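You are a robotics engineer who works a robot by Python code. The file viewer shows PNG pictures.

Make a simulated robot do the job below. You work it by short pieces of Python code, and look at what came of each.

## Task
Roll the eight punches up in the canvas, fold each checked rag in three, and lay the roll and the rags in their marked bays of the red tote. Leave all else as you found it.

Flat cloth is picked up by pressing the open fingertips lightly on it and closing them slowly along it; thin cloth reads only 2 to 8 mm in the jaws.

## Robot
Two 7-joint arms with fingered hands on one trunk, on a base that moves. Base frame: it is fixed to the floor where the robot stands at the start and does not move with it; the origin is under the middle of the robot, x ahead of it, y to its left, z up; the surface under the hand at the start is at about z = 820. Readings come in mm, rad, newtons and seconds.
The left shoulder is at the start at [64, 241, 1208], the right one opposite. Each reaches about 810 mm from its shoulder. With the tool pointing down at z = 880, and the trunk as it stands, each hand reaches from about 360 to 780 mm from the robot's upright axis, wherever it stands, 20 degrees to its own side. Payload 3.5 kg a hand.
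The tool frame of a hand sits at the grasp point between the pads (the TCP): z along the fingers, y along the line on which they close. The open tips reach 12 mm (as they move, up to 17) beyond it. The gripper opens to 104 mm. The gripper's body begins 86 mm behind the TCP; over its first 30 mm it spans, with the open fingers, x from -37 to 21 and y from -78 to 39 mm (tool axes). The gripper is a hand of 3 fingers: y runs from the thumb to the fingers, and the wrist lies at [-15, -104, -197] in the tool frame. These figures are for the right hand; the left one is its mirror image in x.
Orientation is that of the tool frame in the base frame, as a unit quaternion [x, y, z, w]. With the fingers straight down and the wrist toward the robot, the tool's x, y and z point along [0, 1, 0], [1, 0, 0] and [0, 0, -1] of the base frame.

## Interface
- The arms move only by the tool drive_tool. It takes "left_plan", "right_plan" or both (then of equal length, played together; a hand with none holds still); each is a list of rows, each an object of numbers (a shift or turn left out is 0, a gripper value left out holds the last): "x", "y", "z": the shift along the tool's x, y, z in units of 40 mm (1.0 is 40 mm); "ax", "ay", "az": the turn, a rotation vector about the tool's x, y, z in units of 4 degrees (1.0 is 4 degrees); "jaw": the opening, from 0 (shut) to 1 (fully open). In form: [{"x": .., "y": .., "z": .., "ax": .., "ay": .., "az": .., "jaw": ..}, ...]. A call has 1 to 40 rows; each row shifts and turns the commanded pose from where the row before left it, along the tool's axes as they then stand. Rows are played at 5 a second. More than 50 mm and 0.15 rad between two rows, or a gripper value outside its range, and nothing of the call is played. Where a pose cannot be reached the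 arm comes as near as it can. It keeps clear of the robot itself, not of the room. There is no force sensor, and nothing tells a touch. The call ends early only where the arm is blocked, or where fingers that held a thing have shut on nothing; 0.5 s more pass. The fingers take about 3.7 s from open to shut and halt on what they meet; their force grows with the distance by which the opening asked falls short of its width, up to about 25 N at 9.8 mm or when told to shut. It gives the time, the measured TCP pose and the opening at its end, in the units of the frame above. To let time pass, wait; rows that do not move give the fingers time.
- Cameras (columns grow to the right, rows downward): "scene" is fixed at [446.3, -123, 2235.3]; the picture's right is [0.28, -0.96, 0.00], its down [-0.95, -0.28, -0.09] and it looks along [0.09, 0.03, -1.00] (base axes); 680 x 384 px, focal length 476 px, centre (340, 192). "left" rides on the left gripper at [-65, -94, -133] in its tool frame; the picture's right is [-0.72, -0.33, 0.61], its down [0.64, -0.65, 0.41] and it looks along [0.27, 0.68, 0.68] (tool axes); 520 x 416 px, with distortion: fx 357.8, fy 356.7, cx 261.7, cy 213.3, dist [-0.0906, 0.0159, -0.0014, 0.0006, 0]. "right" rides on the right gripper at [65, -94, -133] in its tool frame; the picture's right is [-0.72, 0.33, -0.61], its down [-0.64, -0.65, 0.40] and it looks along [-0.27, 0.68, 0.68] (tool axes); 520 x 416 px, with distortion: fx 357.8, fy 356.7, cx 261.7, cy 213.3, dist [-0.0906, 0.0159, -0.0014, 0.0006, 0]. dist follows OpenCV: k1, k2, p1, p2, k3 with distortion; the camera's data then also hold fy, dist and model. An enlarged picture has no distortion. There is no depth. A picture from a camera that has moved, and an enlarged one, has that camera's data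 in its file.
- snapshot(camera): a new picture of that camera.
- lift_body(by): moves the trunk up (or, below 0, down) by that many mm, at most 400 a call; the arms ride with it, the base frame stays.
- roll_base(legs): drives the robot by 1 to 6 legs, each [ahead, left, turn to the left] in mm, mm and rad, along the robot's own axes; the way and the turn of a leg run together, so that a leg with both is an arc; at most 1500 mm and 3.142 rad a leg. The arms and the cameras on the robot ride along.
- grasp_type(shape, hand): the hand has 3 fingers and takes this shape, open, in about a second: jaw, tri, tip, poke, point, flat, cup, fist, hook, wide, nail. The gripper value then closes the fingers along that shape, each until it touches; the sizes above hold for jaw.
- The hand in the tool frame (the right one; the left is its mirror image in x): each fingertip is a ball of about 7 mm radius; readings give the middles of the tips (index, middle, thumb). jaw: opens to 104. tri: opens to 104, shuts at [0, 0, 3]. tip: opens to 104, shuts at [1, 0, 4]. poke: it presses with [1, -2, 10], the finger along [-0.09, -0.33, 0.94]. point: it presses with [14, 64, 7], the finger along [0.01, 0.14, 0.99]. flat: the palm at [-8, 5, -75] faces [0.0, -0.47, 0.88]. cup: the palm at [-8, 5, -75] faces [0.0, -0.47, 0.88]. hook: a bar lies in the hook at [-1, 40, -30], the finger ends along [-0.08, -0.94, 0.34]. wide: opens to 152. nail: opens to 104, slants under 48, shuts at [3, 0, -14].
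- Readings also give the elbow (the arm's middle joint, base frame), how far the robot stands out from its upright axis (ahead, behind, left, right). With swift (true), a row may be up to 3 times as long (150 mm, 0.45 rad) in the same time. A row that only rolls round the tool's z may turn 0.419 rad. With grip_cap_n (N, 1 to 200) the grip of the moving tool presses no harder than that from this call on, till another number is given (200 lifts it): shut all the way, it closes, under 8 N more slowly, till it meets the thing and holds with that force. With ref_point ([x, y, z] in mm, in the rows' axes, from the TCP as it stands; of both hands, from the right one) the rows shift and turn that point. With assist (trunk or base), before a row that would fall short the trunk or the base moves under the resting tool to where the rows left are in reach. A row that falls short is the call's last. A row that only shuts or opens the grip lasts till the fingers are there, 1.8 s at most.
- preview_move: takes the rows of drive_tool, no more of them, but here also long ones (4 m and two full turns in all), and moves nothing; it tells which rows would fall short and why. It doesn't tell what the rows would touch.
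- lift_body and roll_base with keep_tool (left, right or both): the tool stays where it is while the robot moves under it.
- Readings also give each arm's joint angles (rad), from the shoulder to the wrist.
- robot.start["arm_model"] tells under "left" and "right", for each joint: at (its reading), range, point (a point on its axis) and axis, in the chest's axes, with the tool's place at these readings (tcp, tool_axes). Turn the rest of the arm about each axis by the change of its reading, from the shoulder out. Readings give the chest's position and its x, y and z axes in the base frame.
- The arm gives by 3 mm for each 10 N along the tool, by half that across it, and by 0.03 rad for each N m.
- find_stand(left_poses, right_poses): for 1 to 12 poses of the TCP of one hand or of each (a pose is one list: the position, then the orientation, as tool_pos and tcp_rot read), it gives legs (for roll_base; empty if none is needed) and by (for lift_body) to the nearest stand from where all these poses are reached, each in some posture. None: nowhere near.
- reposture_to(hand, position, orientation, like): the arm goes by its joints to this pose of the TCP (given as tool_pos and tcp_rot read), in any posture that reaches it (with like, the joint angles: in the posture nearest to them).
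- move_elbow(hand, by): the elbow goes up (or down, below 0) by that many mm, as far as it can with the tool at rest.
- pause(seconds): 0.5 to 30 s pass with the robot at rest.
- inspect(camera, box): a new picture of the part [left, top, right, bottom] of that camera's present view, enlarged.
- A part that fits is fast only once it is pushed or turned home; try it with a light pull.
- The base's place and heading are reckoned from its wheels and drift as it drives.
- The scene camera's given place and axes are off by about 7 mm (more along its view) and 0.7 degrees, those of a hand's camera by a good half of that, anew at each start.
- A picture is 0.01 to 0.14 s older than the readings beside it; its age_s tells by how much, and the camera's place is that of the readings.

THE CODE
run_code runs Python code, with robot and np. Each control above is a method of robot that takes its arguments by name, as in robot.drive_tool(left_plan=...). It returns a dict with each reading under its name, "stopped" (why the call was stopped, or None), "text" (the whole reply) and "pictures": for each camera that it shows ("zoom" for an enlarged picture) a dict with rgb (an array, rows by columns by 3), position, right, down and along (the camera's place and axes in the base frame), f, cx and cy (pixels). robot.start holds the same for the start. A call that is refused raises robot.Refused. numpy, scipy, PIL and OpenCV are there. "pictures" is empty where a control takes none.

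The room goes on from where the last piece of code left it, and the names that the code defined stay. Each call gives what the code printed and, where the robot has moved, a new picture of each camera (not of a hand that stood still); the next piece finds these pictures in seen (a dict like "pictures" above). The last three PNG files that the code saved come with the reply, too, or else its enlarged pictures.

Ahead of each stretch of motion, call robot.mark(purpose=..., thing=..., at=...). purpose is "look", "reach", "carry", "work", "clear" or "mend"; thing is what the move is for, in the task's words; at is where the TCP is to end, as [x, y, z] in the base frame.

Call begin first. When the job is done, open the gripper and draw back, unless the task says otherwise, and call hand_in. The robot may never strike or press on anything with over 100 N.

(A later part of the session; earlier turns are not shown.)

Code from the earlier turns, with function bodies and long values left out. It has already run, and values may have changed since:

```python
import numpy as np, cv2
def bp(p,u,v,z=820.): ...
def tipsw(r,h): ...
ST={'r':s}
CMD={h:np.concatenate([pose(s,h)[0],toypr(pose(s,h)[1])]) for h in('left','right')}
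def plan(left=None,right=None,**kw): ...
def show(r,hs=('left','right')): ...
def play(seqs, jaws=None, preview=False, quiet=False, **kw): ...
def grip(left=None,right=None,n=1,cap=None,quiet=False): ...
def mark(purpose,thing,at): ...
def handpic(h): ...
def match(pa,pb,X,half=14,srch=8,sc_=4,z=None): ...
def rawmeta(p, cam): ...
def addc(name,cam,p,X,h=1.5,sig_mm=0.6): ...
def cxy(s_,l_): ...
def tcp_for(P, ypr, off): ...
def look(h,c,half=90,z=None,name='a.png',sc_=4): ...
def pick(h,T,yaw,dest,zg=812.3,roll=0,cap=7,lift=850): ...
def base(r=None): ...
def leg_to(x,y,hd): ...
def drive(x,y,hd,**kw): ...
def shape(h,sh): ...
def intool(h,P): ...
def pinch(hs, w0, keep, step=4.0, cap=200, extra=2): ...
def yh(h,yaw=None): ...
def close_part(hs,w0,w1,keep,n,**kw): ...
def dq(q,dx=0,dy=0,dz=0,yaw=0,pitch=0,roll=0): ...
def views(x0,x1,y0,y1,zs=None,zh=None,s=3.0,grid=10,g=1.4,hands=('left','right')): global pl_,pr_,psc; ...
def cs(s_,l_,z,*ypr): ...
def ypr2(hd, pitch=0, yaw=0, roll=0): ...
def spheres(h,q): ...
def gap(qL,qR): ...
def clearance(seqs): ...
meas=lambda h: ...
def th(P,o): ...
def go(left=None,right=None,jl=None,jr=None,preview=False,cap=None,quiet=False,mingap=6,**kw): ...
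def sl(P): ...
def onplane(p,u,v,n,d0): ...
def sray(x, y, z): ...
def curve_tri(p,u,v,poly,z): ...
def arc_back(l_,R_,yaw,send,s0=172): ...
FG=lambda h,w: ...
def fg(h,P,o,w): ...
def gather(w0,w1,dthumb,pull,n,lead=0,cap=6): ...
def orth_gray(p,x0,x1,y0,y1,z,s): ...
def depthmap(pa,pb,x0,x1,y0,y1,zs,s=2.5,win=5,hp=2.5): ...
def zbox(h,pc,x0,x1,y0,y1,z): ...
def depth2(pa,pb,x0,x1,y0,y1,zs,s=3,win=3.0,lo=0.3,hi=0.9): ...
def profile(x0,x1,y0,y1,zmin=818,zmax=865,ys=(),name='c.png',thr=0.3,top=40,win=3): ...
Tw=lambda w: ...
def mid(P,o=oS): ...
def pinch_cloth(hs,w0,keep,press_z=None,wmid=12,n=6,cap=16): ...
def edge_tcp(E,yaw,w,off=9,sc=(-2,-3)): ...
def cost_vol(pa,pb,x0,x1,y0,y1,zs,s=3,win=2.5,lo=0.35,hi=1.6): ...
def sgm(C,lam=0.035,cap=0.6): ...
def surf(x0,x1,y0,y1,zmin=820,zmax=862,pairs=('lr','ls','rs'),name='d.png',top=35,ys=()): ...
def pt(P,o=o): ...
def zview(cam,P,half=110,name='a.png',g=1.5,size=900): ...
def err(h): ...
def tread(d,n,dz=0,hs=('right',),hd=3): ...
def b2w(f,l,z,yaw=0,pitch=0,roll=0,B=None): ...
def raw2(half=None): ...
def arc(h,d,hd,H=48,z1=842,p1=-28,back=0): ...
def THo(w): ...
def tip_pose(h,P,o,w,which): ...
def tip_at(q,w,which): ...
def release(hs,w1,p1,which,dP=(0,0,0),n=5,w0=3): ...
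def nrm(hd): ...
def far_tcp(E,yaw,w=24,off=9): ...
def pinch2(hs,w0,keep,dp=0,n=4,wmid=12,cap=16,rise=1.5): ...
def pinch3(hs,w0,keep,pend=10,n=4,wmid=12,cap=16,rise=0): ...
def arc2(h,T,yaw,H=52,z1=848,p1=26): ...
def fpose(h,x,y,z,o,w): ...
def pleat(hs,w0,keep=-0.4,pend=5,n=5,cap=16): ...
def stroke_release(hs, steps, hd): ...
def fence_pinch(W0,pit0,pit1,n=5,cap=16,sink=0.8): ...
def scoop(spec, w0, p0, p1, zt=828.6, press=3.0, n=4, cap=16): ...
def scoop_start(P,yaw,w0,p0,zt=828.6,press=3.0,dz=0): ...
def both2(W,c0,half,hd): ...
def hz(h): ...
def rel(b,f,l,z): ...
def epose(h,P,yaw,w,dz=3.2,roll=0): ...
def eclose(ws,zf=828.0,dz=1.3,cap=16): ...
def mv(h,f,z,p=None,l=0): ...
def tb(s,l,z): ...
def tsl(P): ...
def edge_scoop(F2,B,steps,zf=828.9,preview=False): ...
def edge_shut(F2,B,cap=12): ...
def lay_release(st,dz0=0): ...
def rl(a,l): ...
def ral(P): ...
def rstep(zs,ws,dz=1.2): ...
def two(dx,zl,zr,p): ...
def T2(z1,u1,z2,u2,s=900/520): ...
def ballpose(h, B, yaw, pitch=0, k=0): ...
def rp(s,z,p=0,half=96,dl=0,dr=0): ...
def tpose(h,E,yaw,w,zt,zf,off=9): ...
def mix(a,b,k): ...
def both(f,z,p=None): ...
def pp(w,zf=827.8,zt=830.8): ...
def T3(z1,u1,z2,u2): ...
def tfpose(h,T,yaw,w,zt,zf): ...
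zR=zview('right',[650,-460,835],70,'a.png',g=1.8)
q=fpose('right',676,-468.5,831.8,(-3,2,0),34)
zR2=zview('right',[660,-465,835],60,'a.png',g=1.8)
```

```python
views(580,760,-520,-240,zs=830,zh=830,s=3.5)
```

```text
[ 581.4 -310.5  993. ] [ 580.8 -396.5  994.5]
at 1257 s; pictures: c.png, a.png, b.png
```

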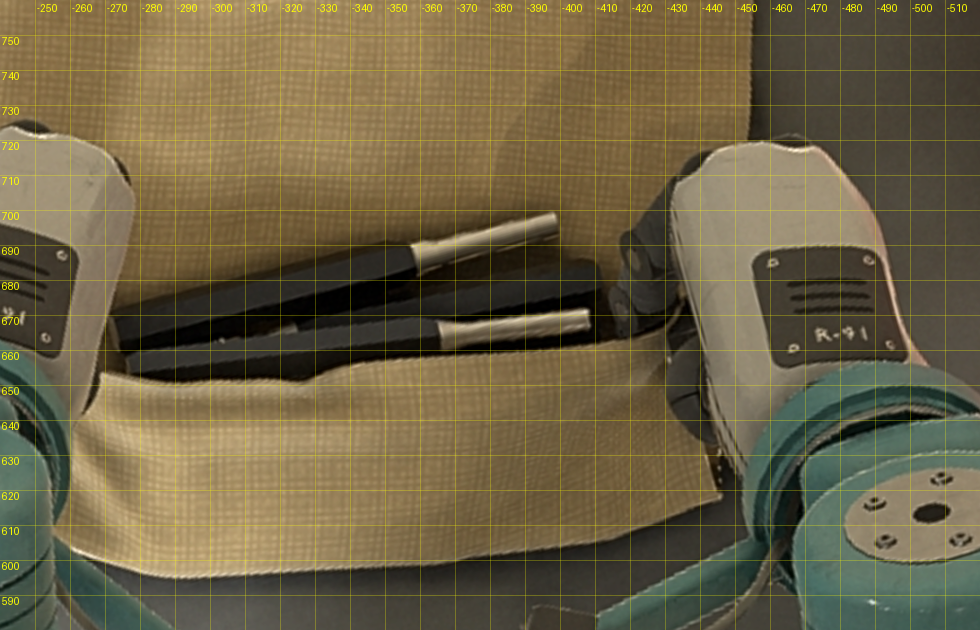

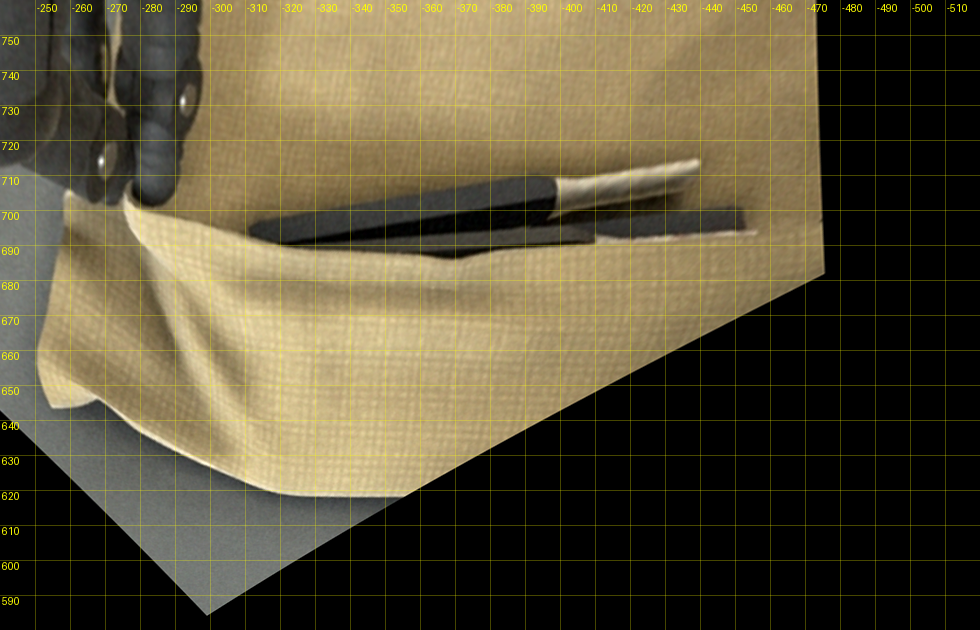

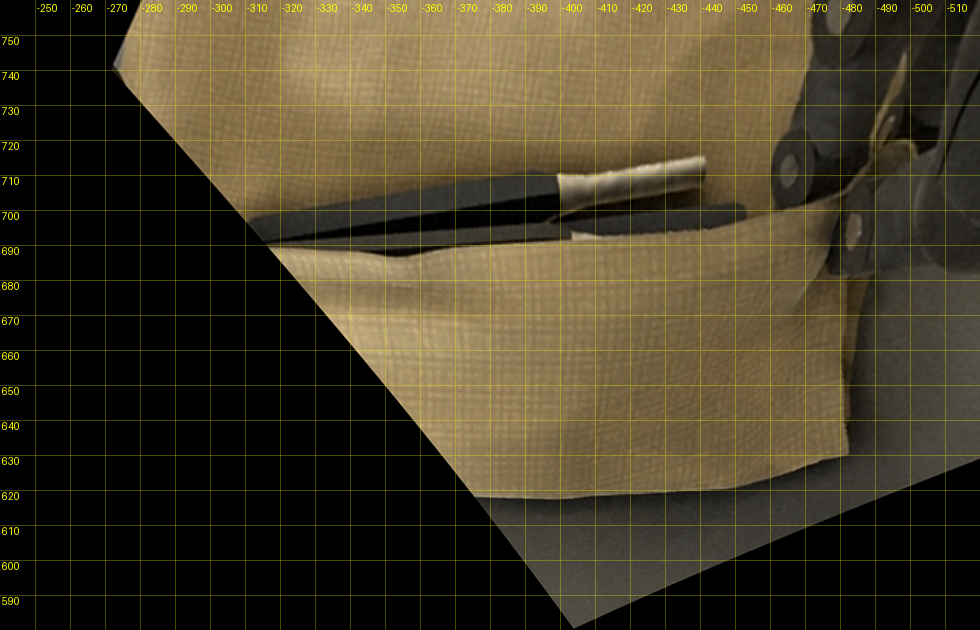

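```python
mark('work','canvas, near flap over the punches',[690,-375,888])
go(left=[(695,-280,891,-15,0,0)],right=[(680,-470,884,-3,0,0)],v=35)
print(ST['r']['left_fingertips'],ST['r']['right_fingertips'])
views(580,760,-520,-240,zs=830,zh=830,s=3.5)
```

```text
L t 1258.4 pos [ 695.8 -277.6  889.7] ypr [-15.   -0.    0.2] err [ 0.8  2.4 -1.3] w 0.0 el [486.0, -4.0, 1194.0] q [1.69, 0.69, -1.98, 1.98, 0.72, -0.92, 1.31]
R t 1258.4 pos [ 681.1 -470.2  883.8] ypr [-3.   0.2  0. ] err [ 1.1 -0.2 -0.2] w 0.0 el [580.0, -753.0, 1139.0] q [1.47, 0.44, -1.77, 1.99, 0.62, -1.53, 1.81]
[[-7.9, 7.2, 3.7], [12.3, 3.7, 2.0], [1.5, 3.1, -1.4]] [[11.2, -0.1, 2.2], [-12.3, 9.0, 2.9], [-1.9, 2.6, -0.4]]
[ 589.2 -315.5 1022.2] [ 586.7 -397.6 1020.6]
at 1259 s; pictures: scene, right, left, c.png, a.png, b.png
```

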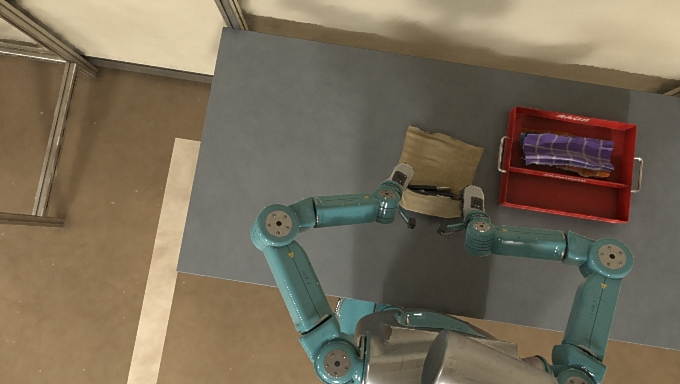

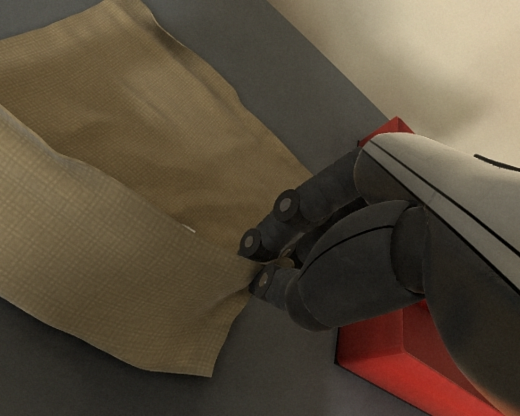

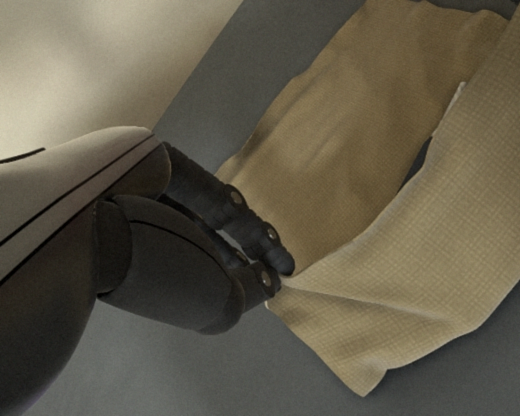

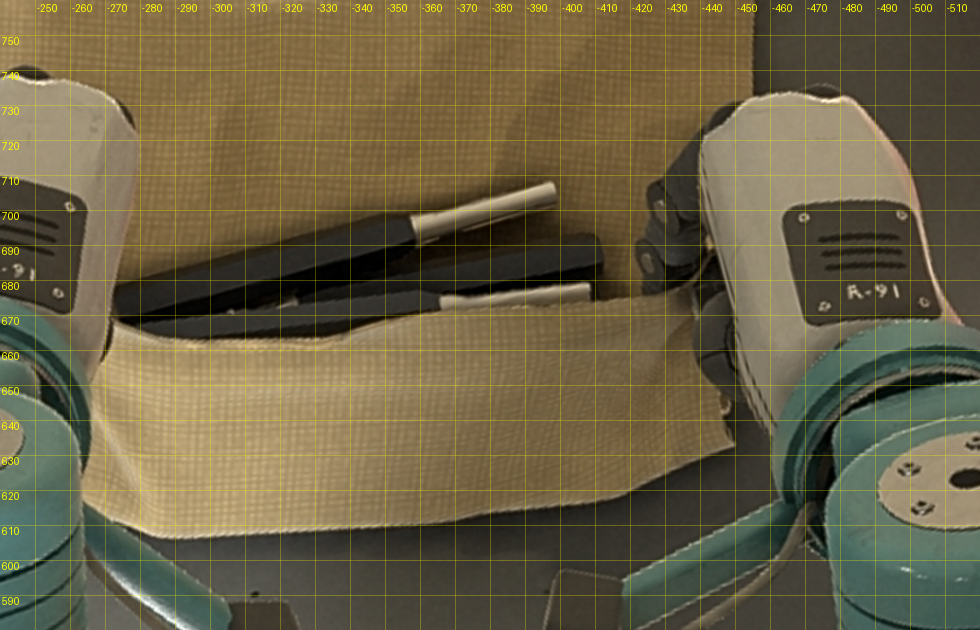

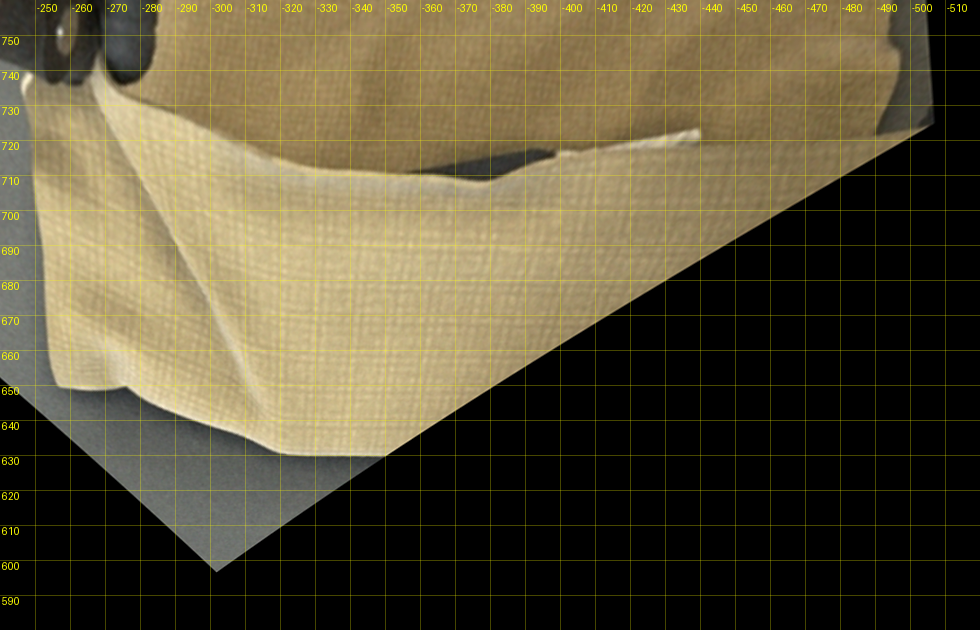

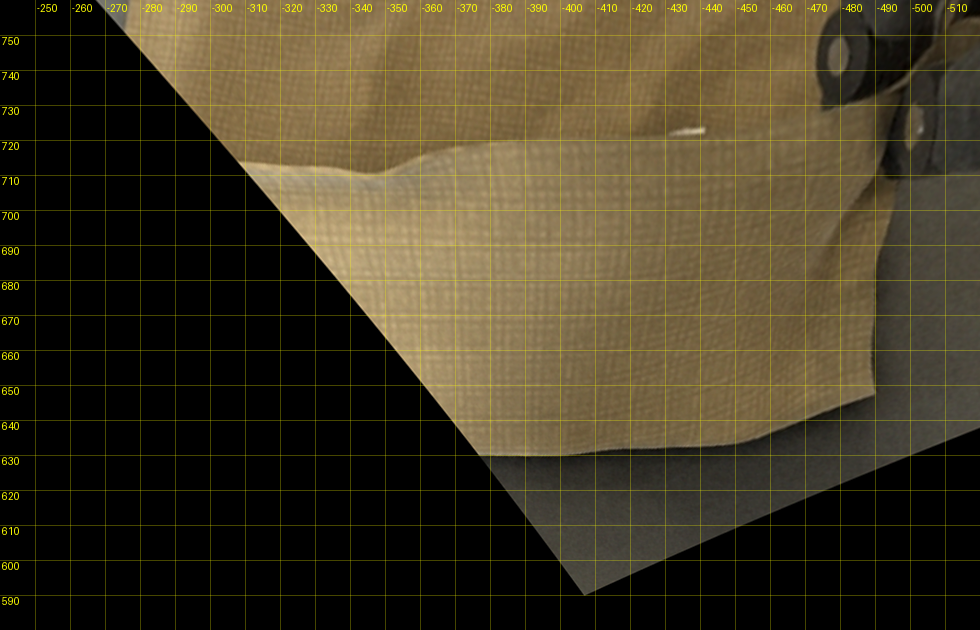

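```python
go(left=[(680,-281,908,-12,0,0),(670,-282,928,-10,0,0)],right=[(668,-470,898,-3,0,0),(659,-470,914,-3,0,0)],v=35)
print(ST['r']['left_fingertips'],ST['r']['right_fingertips'])
views(580,900,-520,-240,zs=830,zh=830,s=3)
```

```text
L t 1259.8 pos [ 670.8 -280.   926.5] ypr [-10.   -0.2  -0.1] err [ 0.8  2.  -1.5] w 0.0 el [480.0, 4.0, 1209.0] q [1.74, 0.73, -1.92, 2.13, 0.76, -1.09, 1.42]
R t 1259.8 pos [ 659.9 -471.   913.3] ypr [-3.   0.1 -0.1] err [ 0.9 -1.  -0.7] w 0.0 el [582.0, -756.0, 1149.0] q [1.5, 0.44, -1.72, 2.1, 0.68, -1.63, 1.84]
[[-7.9, 7.2, 3.7], [12.3, 3.7, 2.0], [1.5, 3.1, -1.4]] [[11.2, -0.1, 2.2], [-12.3, 9.0, 2.9], [-1.9, 2.6, -0.4]]
[ 568.7 -326.7 1059.5] [ 565.6 -398.4 1050.1]
at 1260 s; pictures: scene, right, left, c.png, a.png, b.png
```

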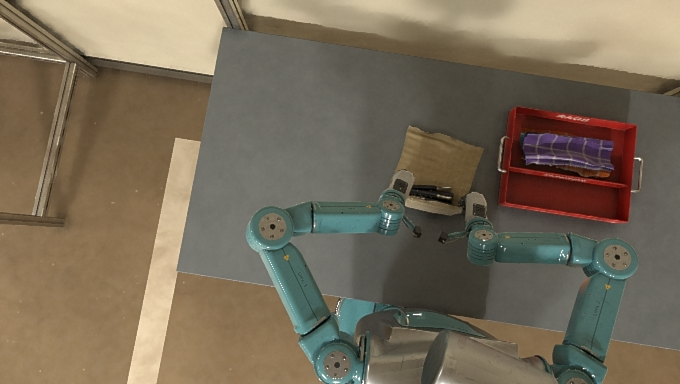

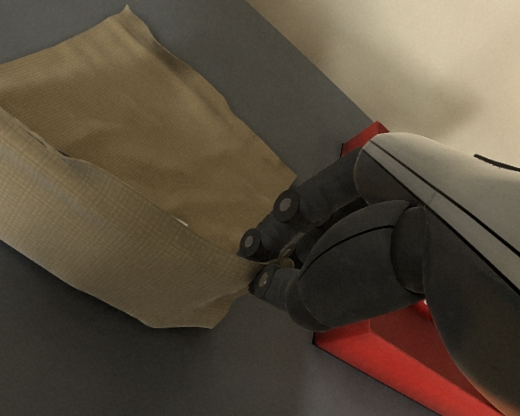

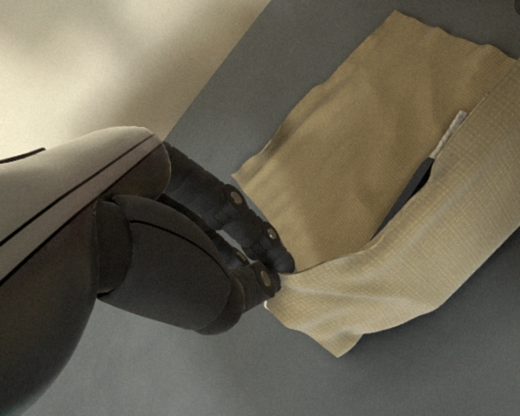

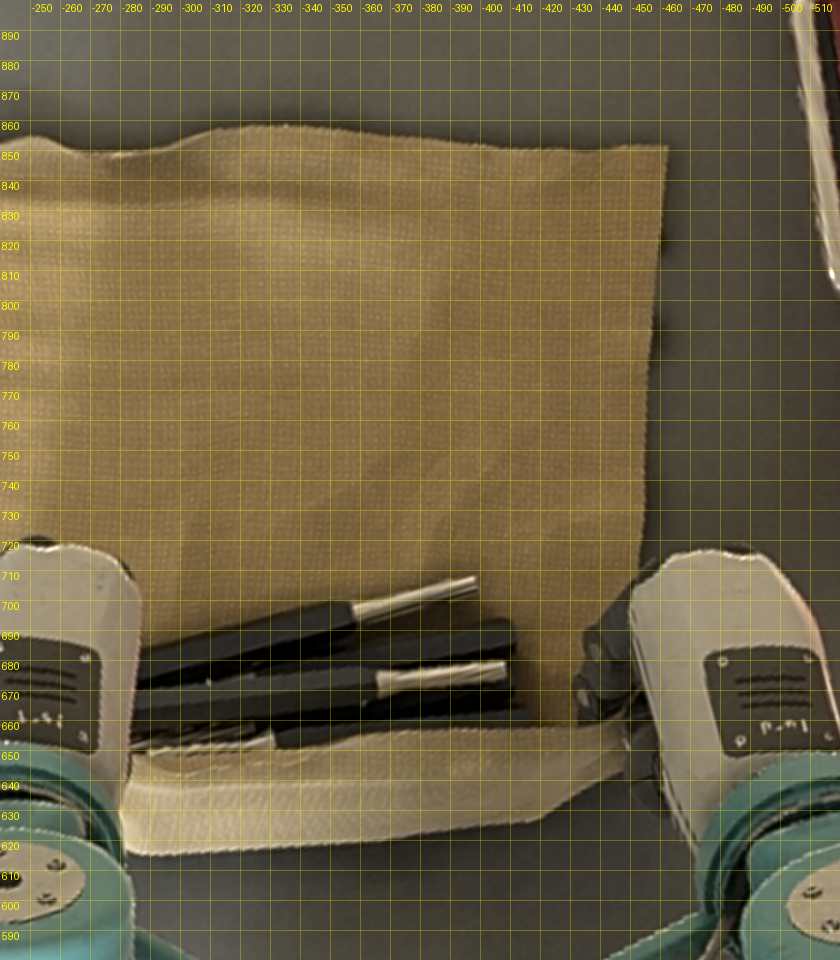

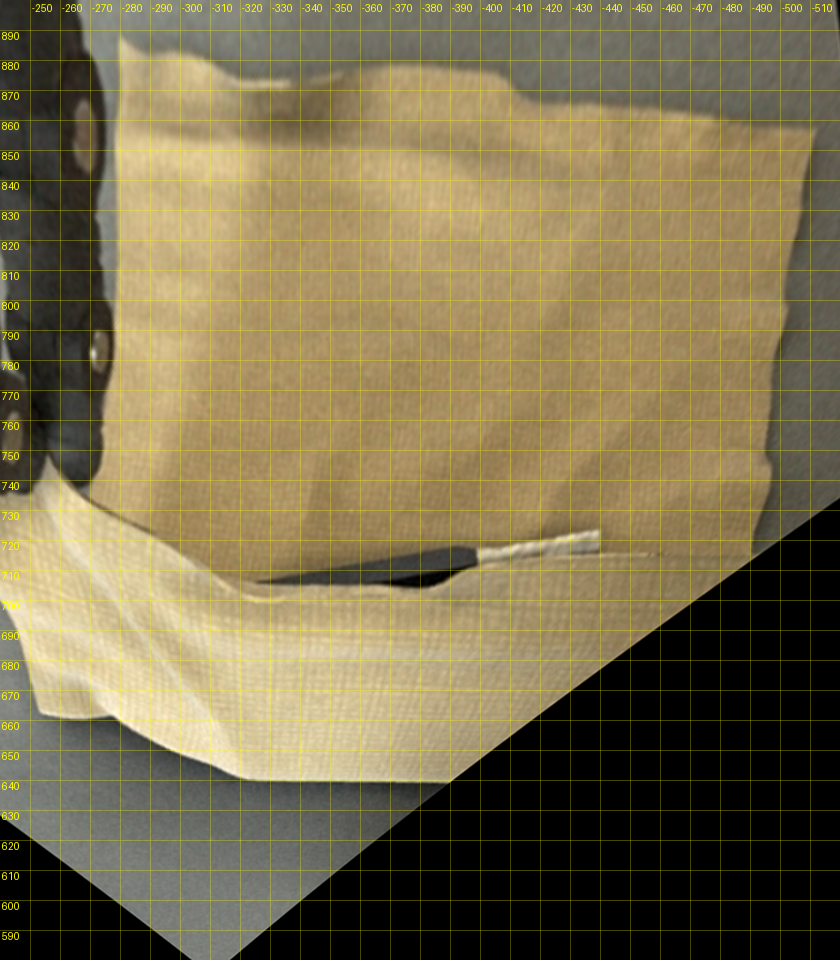

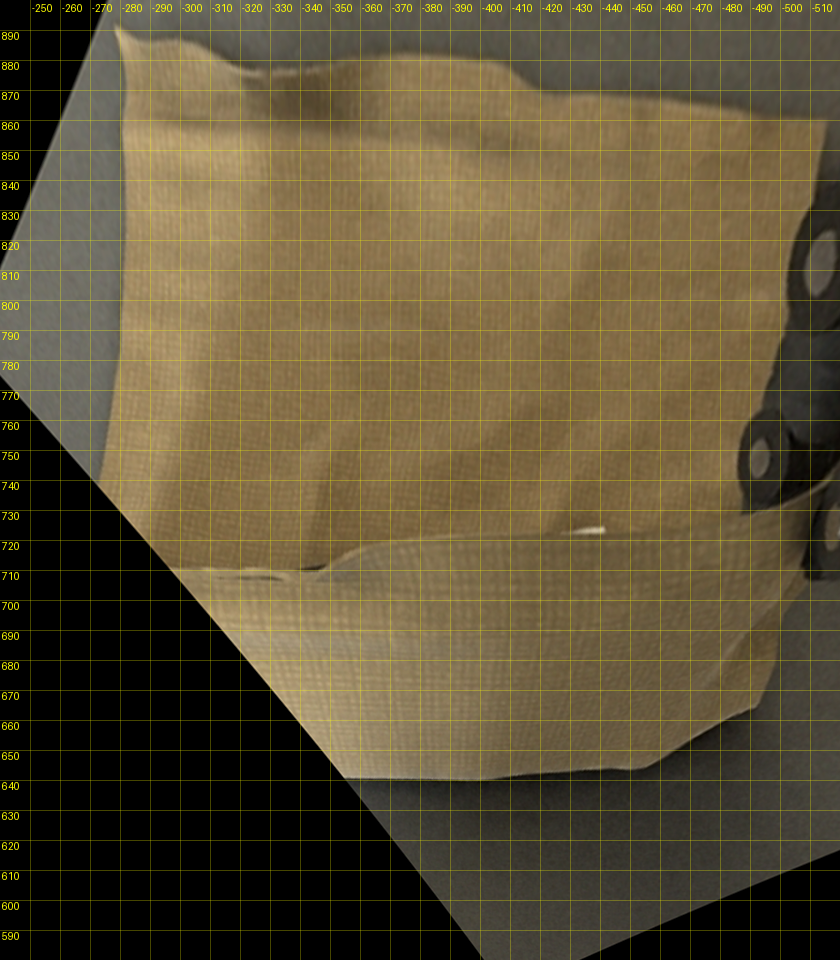

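```python
zs=zview('scene',[655,-345,835],34,'a.png',g=2.0,size=1000)
zl=zview('left',[660,-380,835],120,'b.png',g=1.4)
zr=zview('right',[660,-380,835],120,'c.png',g=1.8)
```

```text
scene [np.float64(395.1135484782466), np.float64(171.8084657904564), np.float64(463.1135484782466), np.float64(226.20846579045644)] (384, 680, 3) 1.4705882352941178
left [np.float64(356.09664113950316), np.float64(119.08383698559626), 520, np.float64(311.08383698559624)] (417, 520, 3) 1.7307692307692308
right [0, np.float64(140.60135915510108), np.float64(182.81092251266318), np.float64(332.6013591551011)] (417, 520, 3) 1.7307692307692308
at 1260 s; pictures: a.png, b.png, c.png
```

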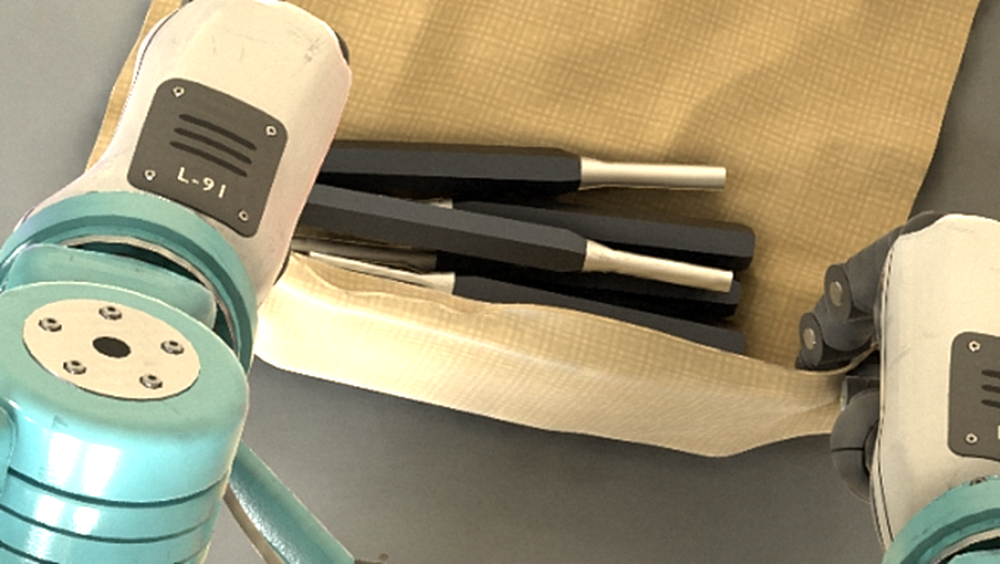

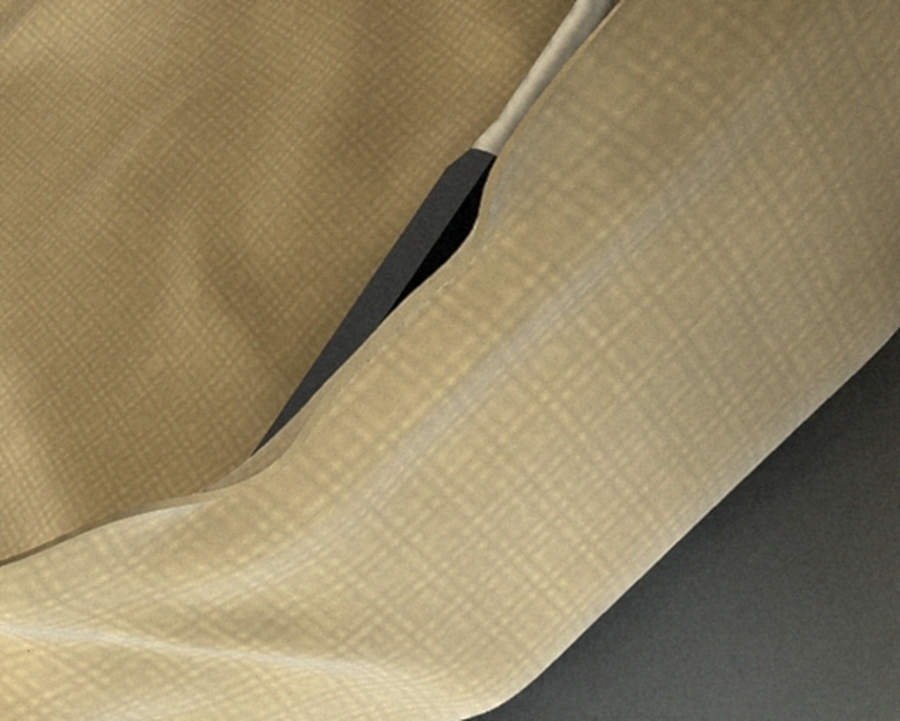

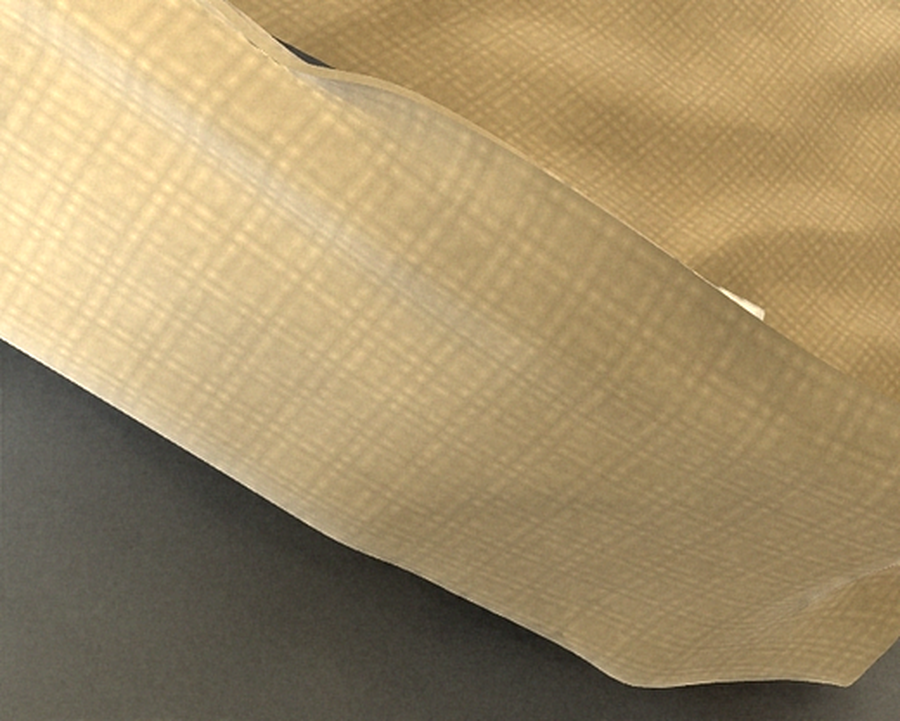

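```python
go(left=[(683,-283,944,-10,0,0)],right=[(665,-470,921,-3,0,0)],v=25)
print(ST['r']['left_fingertips'],ST['r']['right_fingertips'])
views(580,900,-520,-240,zs=830,zh=830,s=3,hands=('left',))
zs=zview('scene',[655,-345,835],34,'b.png',g=2.0,size=1000)
```

```text
L t 1260.7 pos [ 683.6 -280.9  942.5] ypr [-10.   -0.3  -0. ] err [ 0.6  2.1 -1.5] w 0.0 el [483.0, 0.0, 1222.0] q [1.8, 0.71, -1.93, 2.09, 0.84, -1.07, 1.38]
R t 1260.7 pos [ 665.7 -470.3  920.2] ypr [-3.   0.1 -0.1] err [ 0.7 -0.3 -0.8] w 0.0 el [583.0, -756.0, 1153.0] q [1.52, 0.45, -1.71, 2.09, 0.7, -1.63, 1.82]
[[-7.9, 7.2, 3.7], [12.3, 3.7, 2.0], [1.5, 3.1, -1.4]] [[11.2, -0.1, 2.2], [-12.3, 9.0, 2.9], [-1.9, 2.6, -0.4]]
[ 581.3 -327.5 1075.8] [ 571.1 -398.  1057.2]
scene [np.float64(395.1135484782466), np.float64(171.8084657904564), np.float64(463.1135484782466), np.float64(226.20846579045644)] (384, 680, 3) 1.4705882352941178
at 1261 s; pictures: scene, right, left, c.png, a.png, b.png
```

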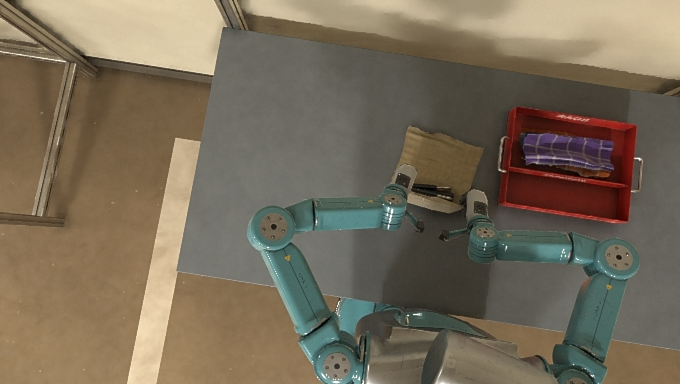

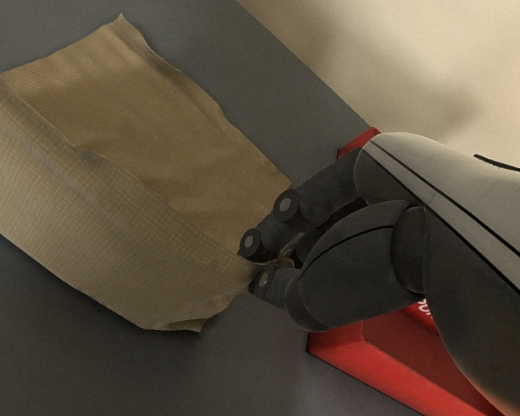

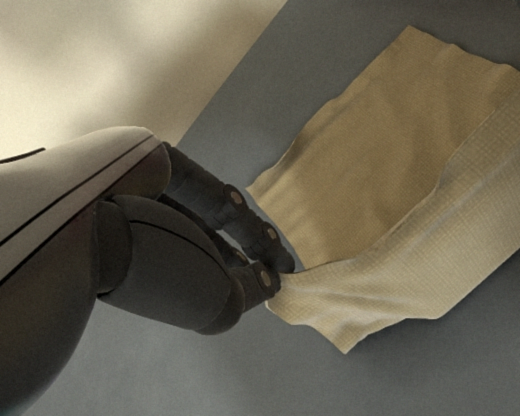

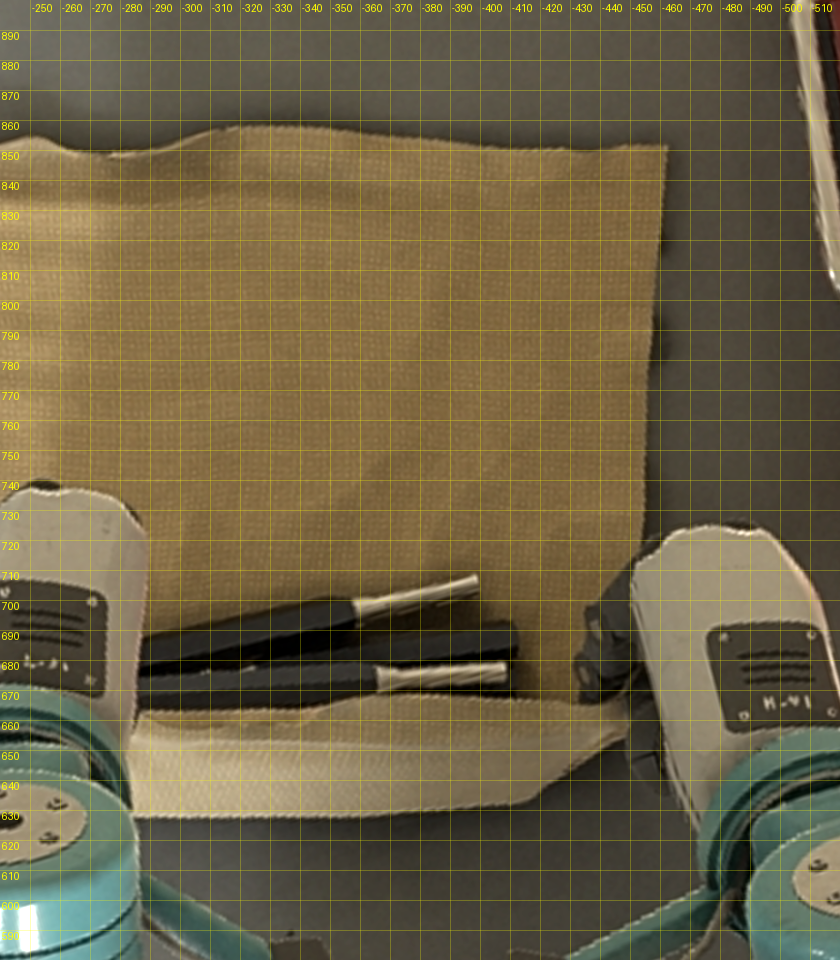

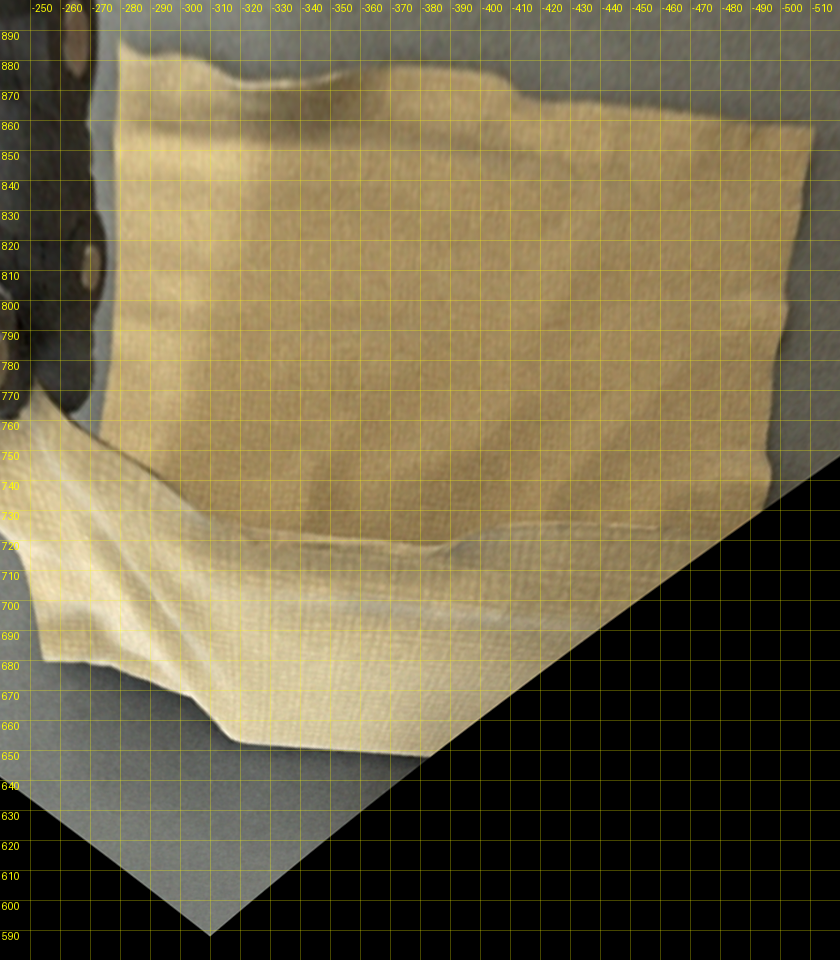

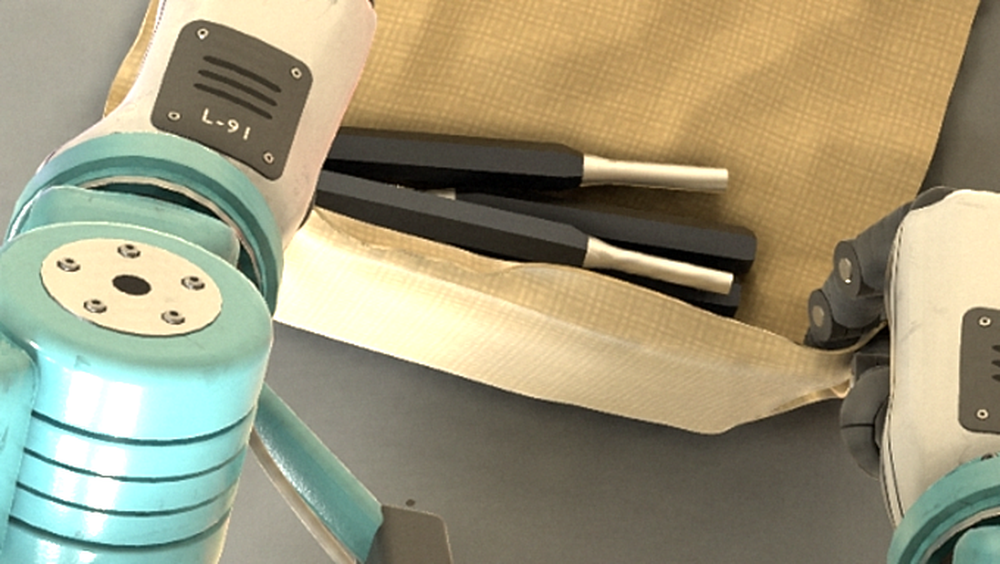

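```python
mark('work','canvas, near flap over the punches',[728,-378,895])
go(left=[(708,-284,936,-10,0,0),(735,-285,912,-10,0,0)],right=[(688,-471,915,-3,0,0),(713,-473,896,-3,0,0)],v=40)
print(ST['r']['left_fingertips'],ST['r']['right_fingertips'])
views(600,900,-520,-240,zs=830,zh=830,s=3)
```

```text
L t 1262.4 pos [ 735.3 -282.7  910.7] ypr [-10.1  -0.    0.2] err [ 0.3  2.3 -1.3] w 0.0 el [501.0, -23.0, 1202.0] q [1.71, 0.62, -1.92, 1.84, 0.83, -0.95, 1.28]
R t 1262.4 pos [ 713.9 -473.5  895.7] ypr [-3.   0.1 -0.1] err [ 0.9 -0.5 -0.3] w 0.0 el [581.0, -756.0, 1147.0] q [1.5, 0.44, -1.73, 1.9, 0.67, -1.47, 1.72]
[[-7.9, 7.2, 3.7], [12.3, 3.7, 2.0], [1.5, 3.1, -1.4]] [[11.2, -0.1, 2.2], [-12.3, 9.0, 2.9], [-1.9, 2.6, -0.4]]
[ 632.5 -329.4 1043.2] [ 619.8 -401.1 1032.5]
at 1262 s; pictures: scene, right, left, c.png, a.png, b.png
```

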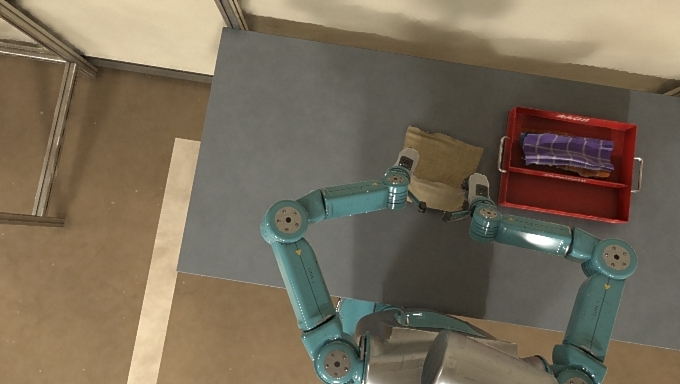

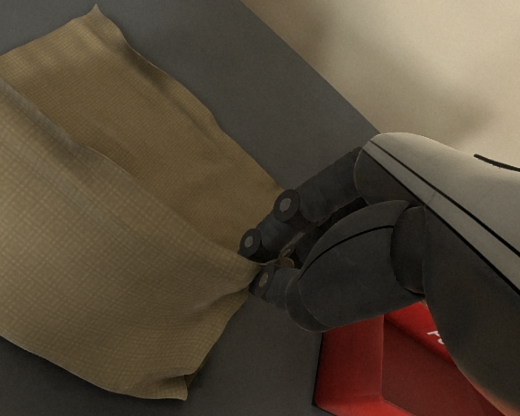

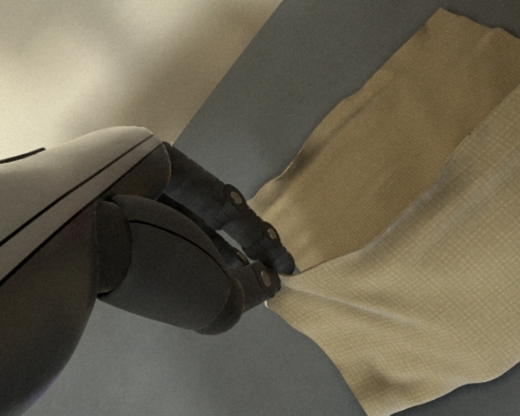

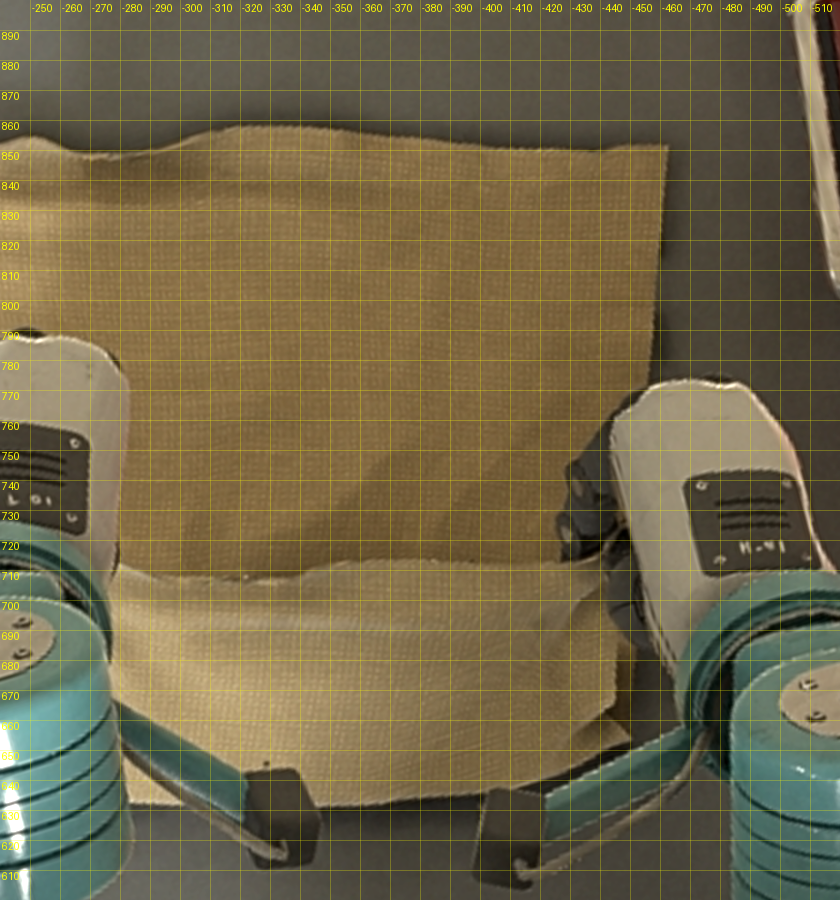

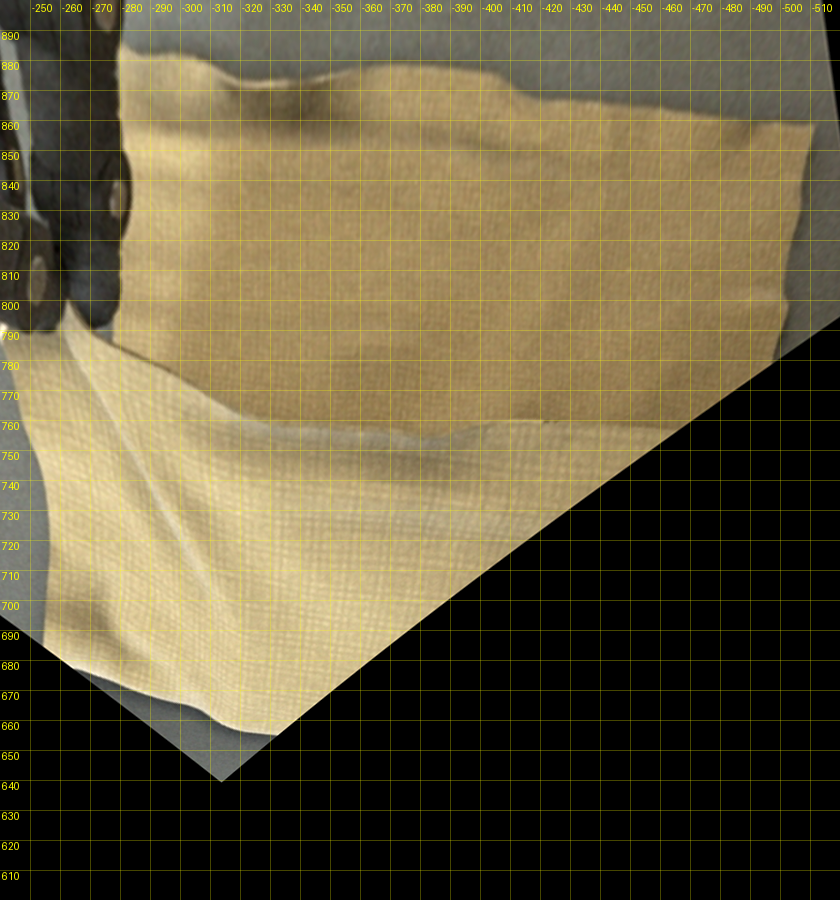

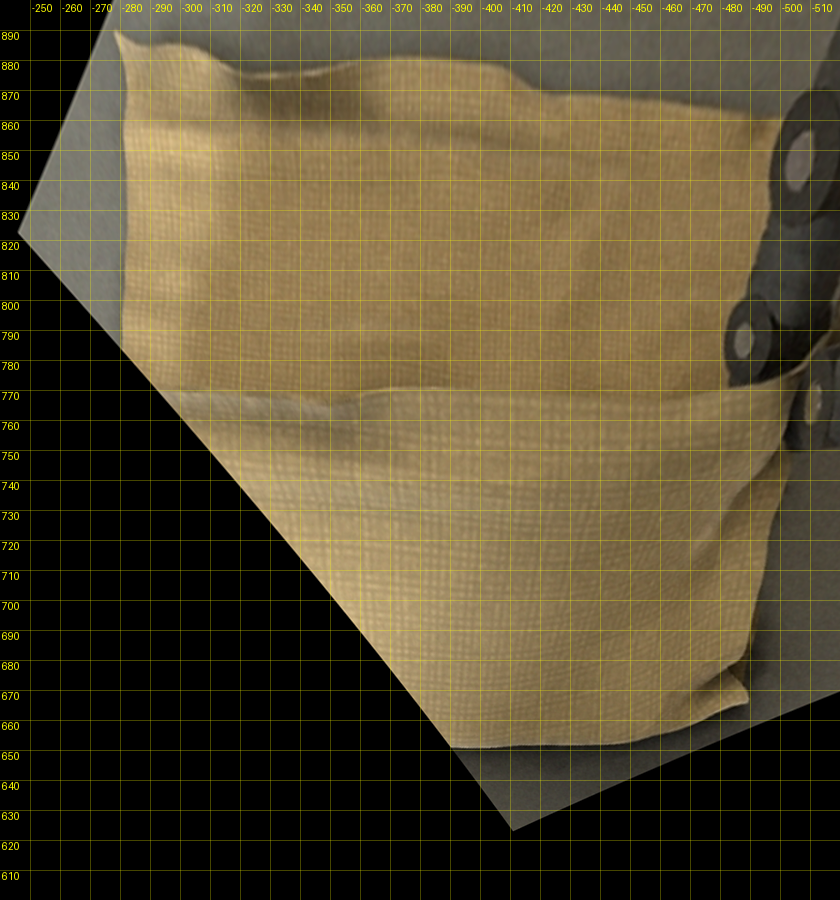

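```python
mark('work','canvas, near flap over the punches',[735,-379,850])
go(left=[(752,-285,886,-10,0,0),(755,-285,862,-10,0,0)],right=[(726,-474,876,-3,0,0),(729,-474,858,-3,0,0)],v=40)
print(ST['r']['left_fingertips'],ST['r']['right_fingertips'])
views(600,820,-520,-240,zs=835,zh=830,s=3.2)
```

```text
L t 1263.6 pos [ 755.5 -282.5  860.9] ypr [-10.1  -0.    0.2] err [ 0.5  2.5 -1.1] w 0.0 el [510.0, -41.0, 1174.0] q [1.61, 0.55, -1.96, 1.67, 0.76, -0.84, 1.29]
R t 1263.6 pos [ 729.7 -474.1  857.9] ypr [-3.   0.1 -0.1] err [ 0.7 -0.1 -0.1] w 0.0 el [579.0, -749.0, 1131.0] q [1.44, 0.42, -1.77, 1.77, 0.61, -1.37, 1.71]
[[-7.9, 7.2, 3.7], [12.3, 3.7, 2.0], [1.5, 3.1, -1.4]] [[11.2, -0.1, 2.2], [-12.3, 9.0, 2.9], [-1.9, 2.6, -0.4]]
[ 652.6 -329.3  993.4] [ 635.4 -401.5  994.8]
at 1264 s; pictures: scene, right, left, c.png, a.png, b.png
```

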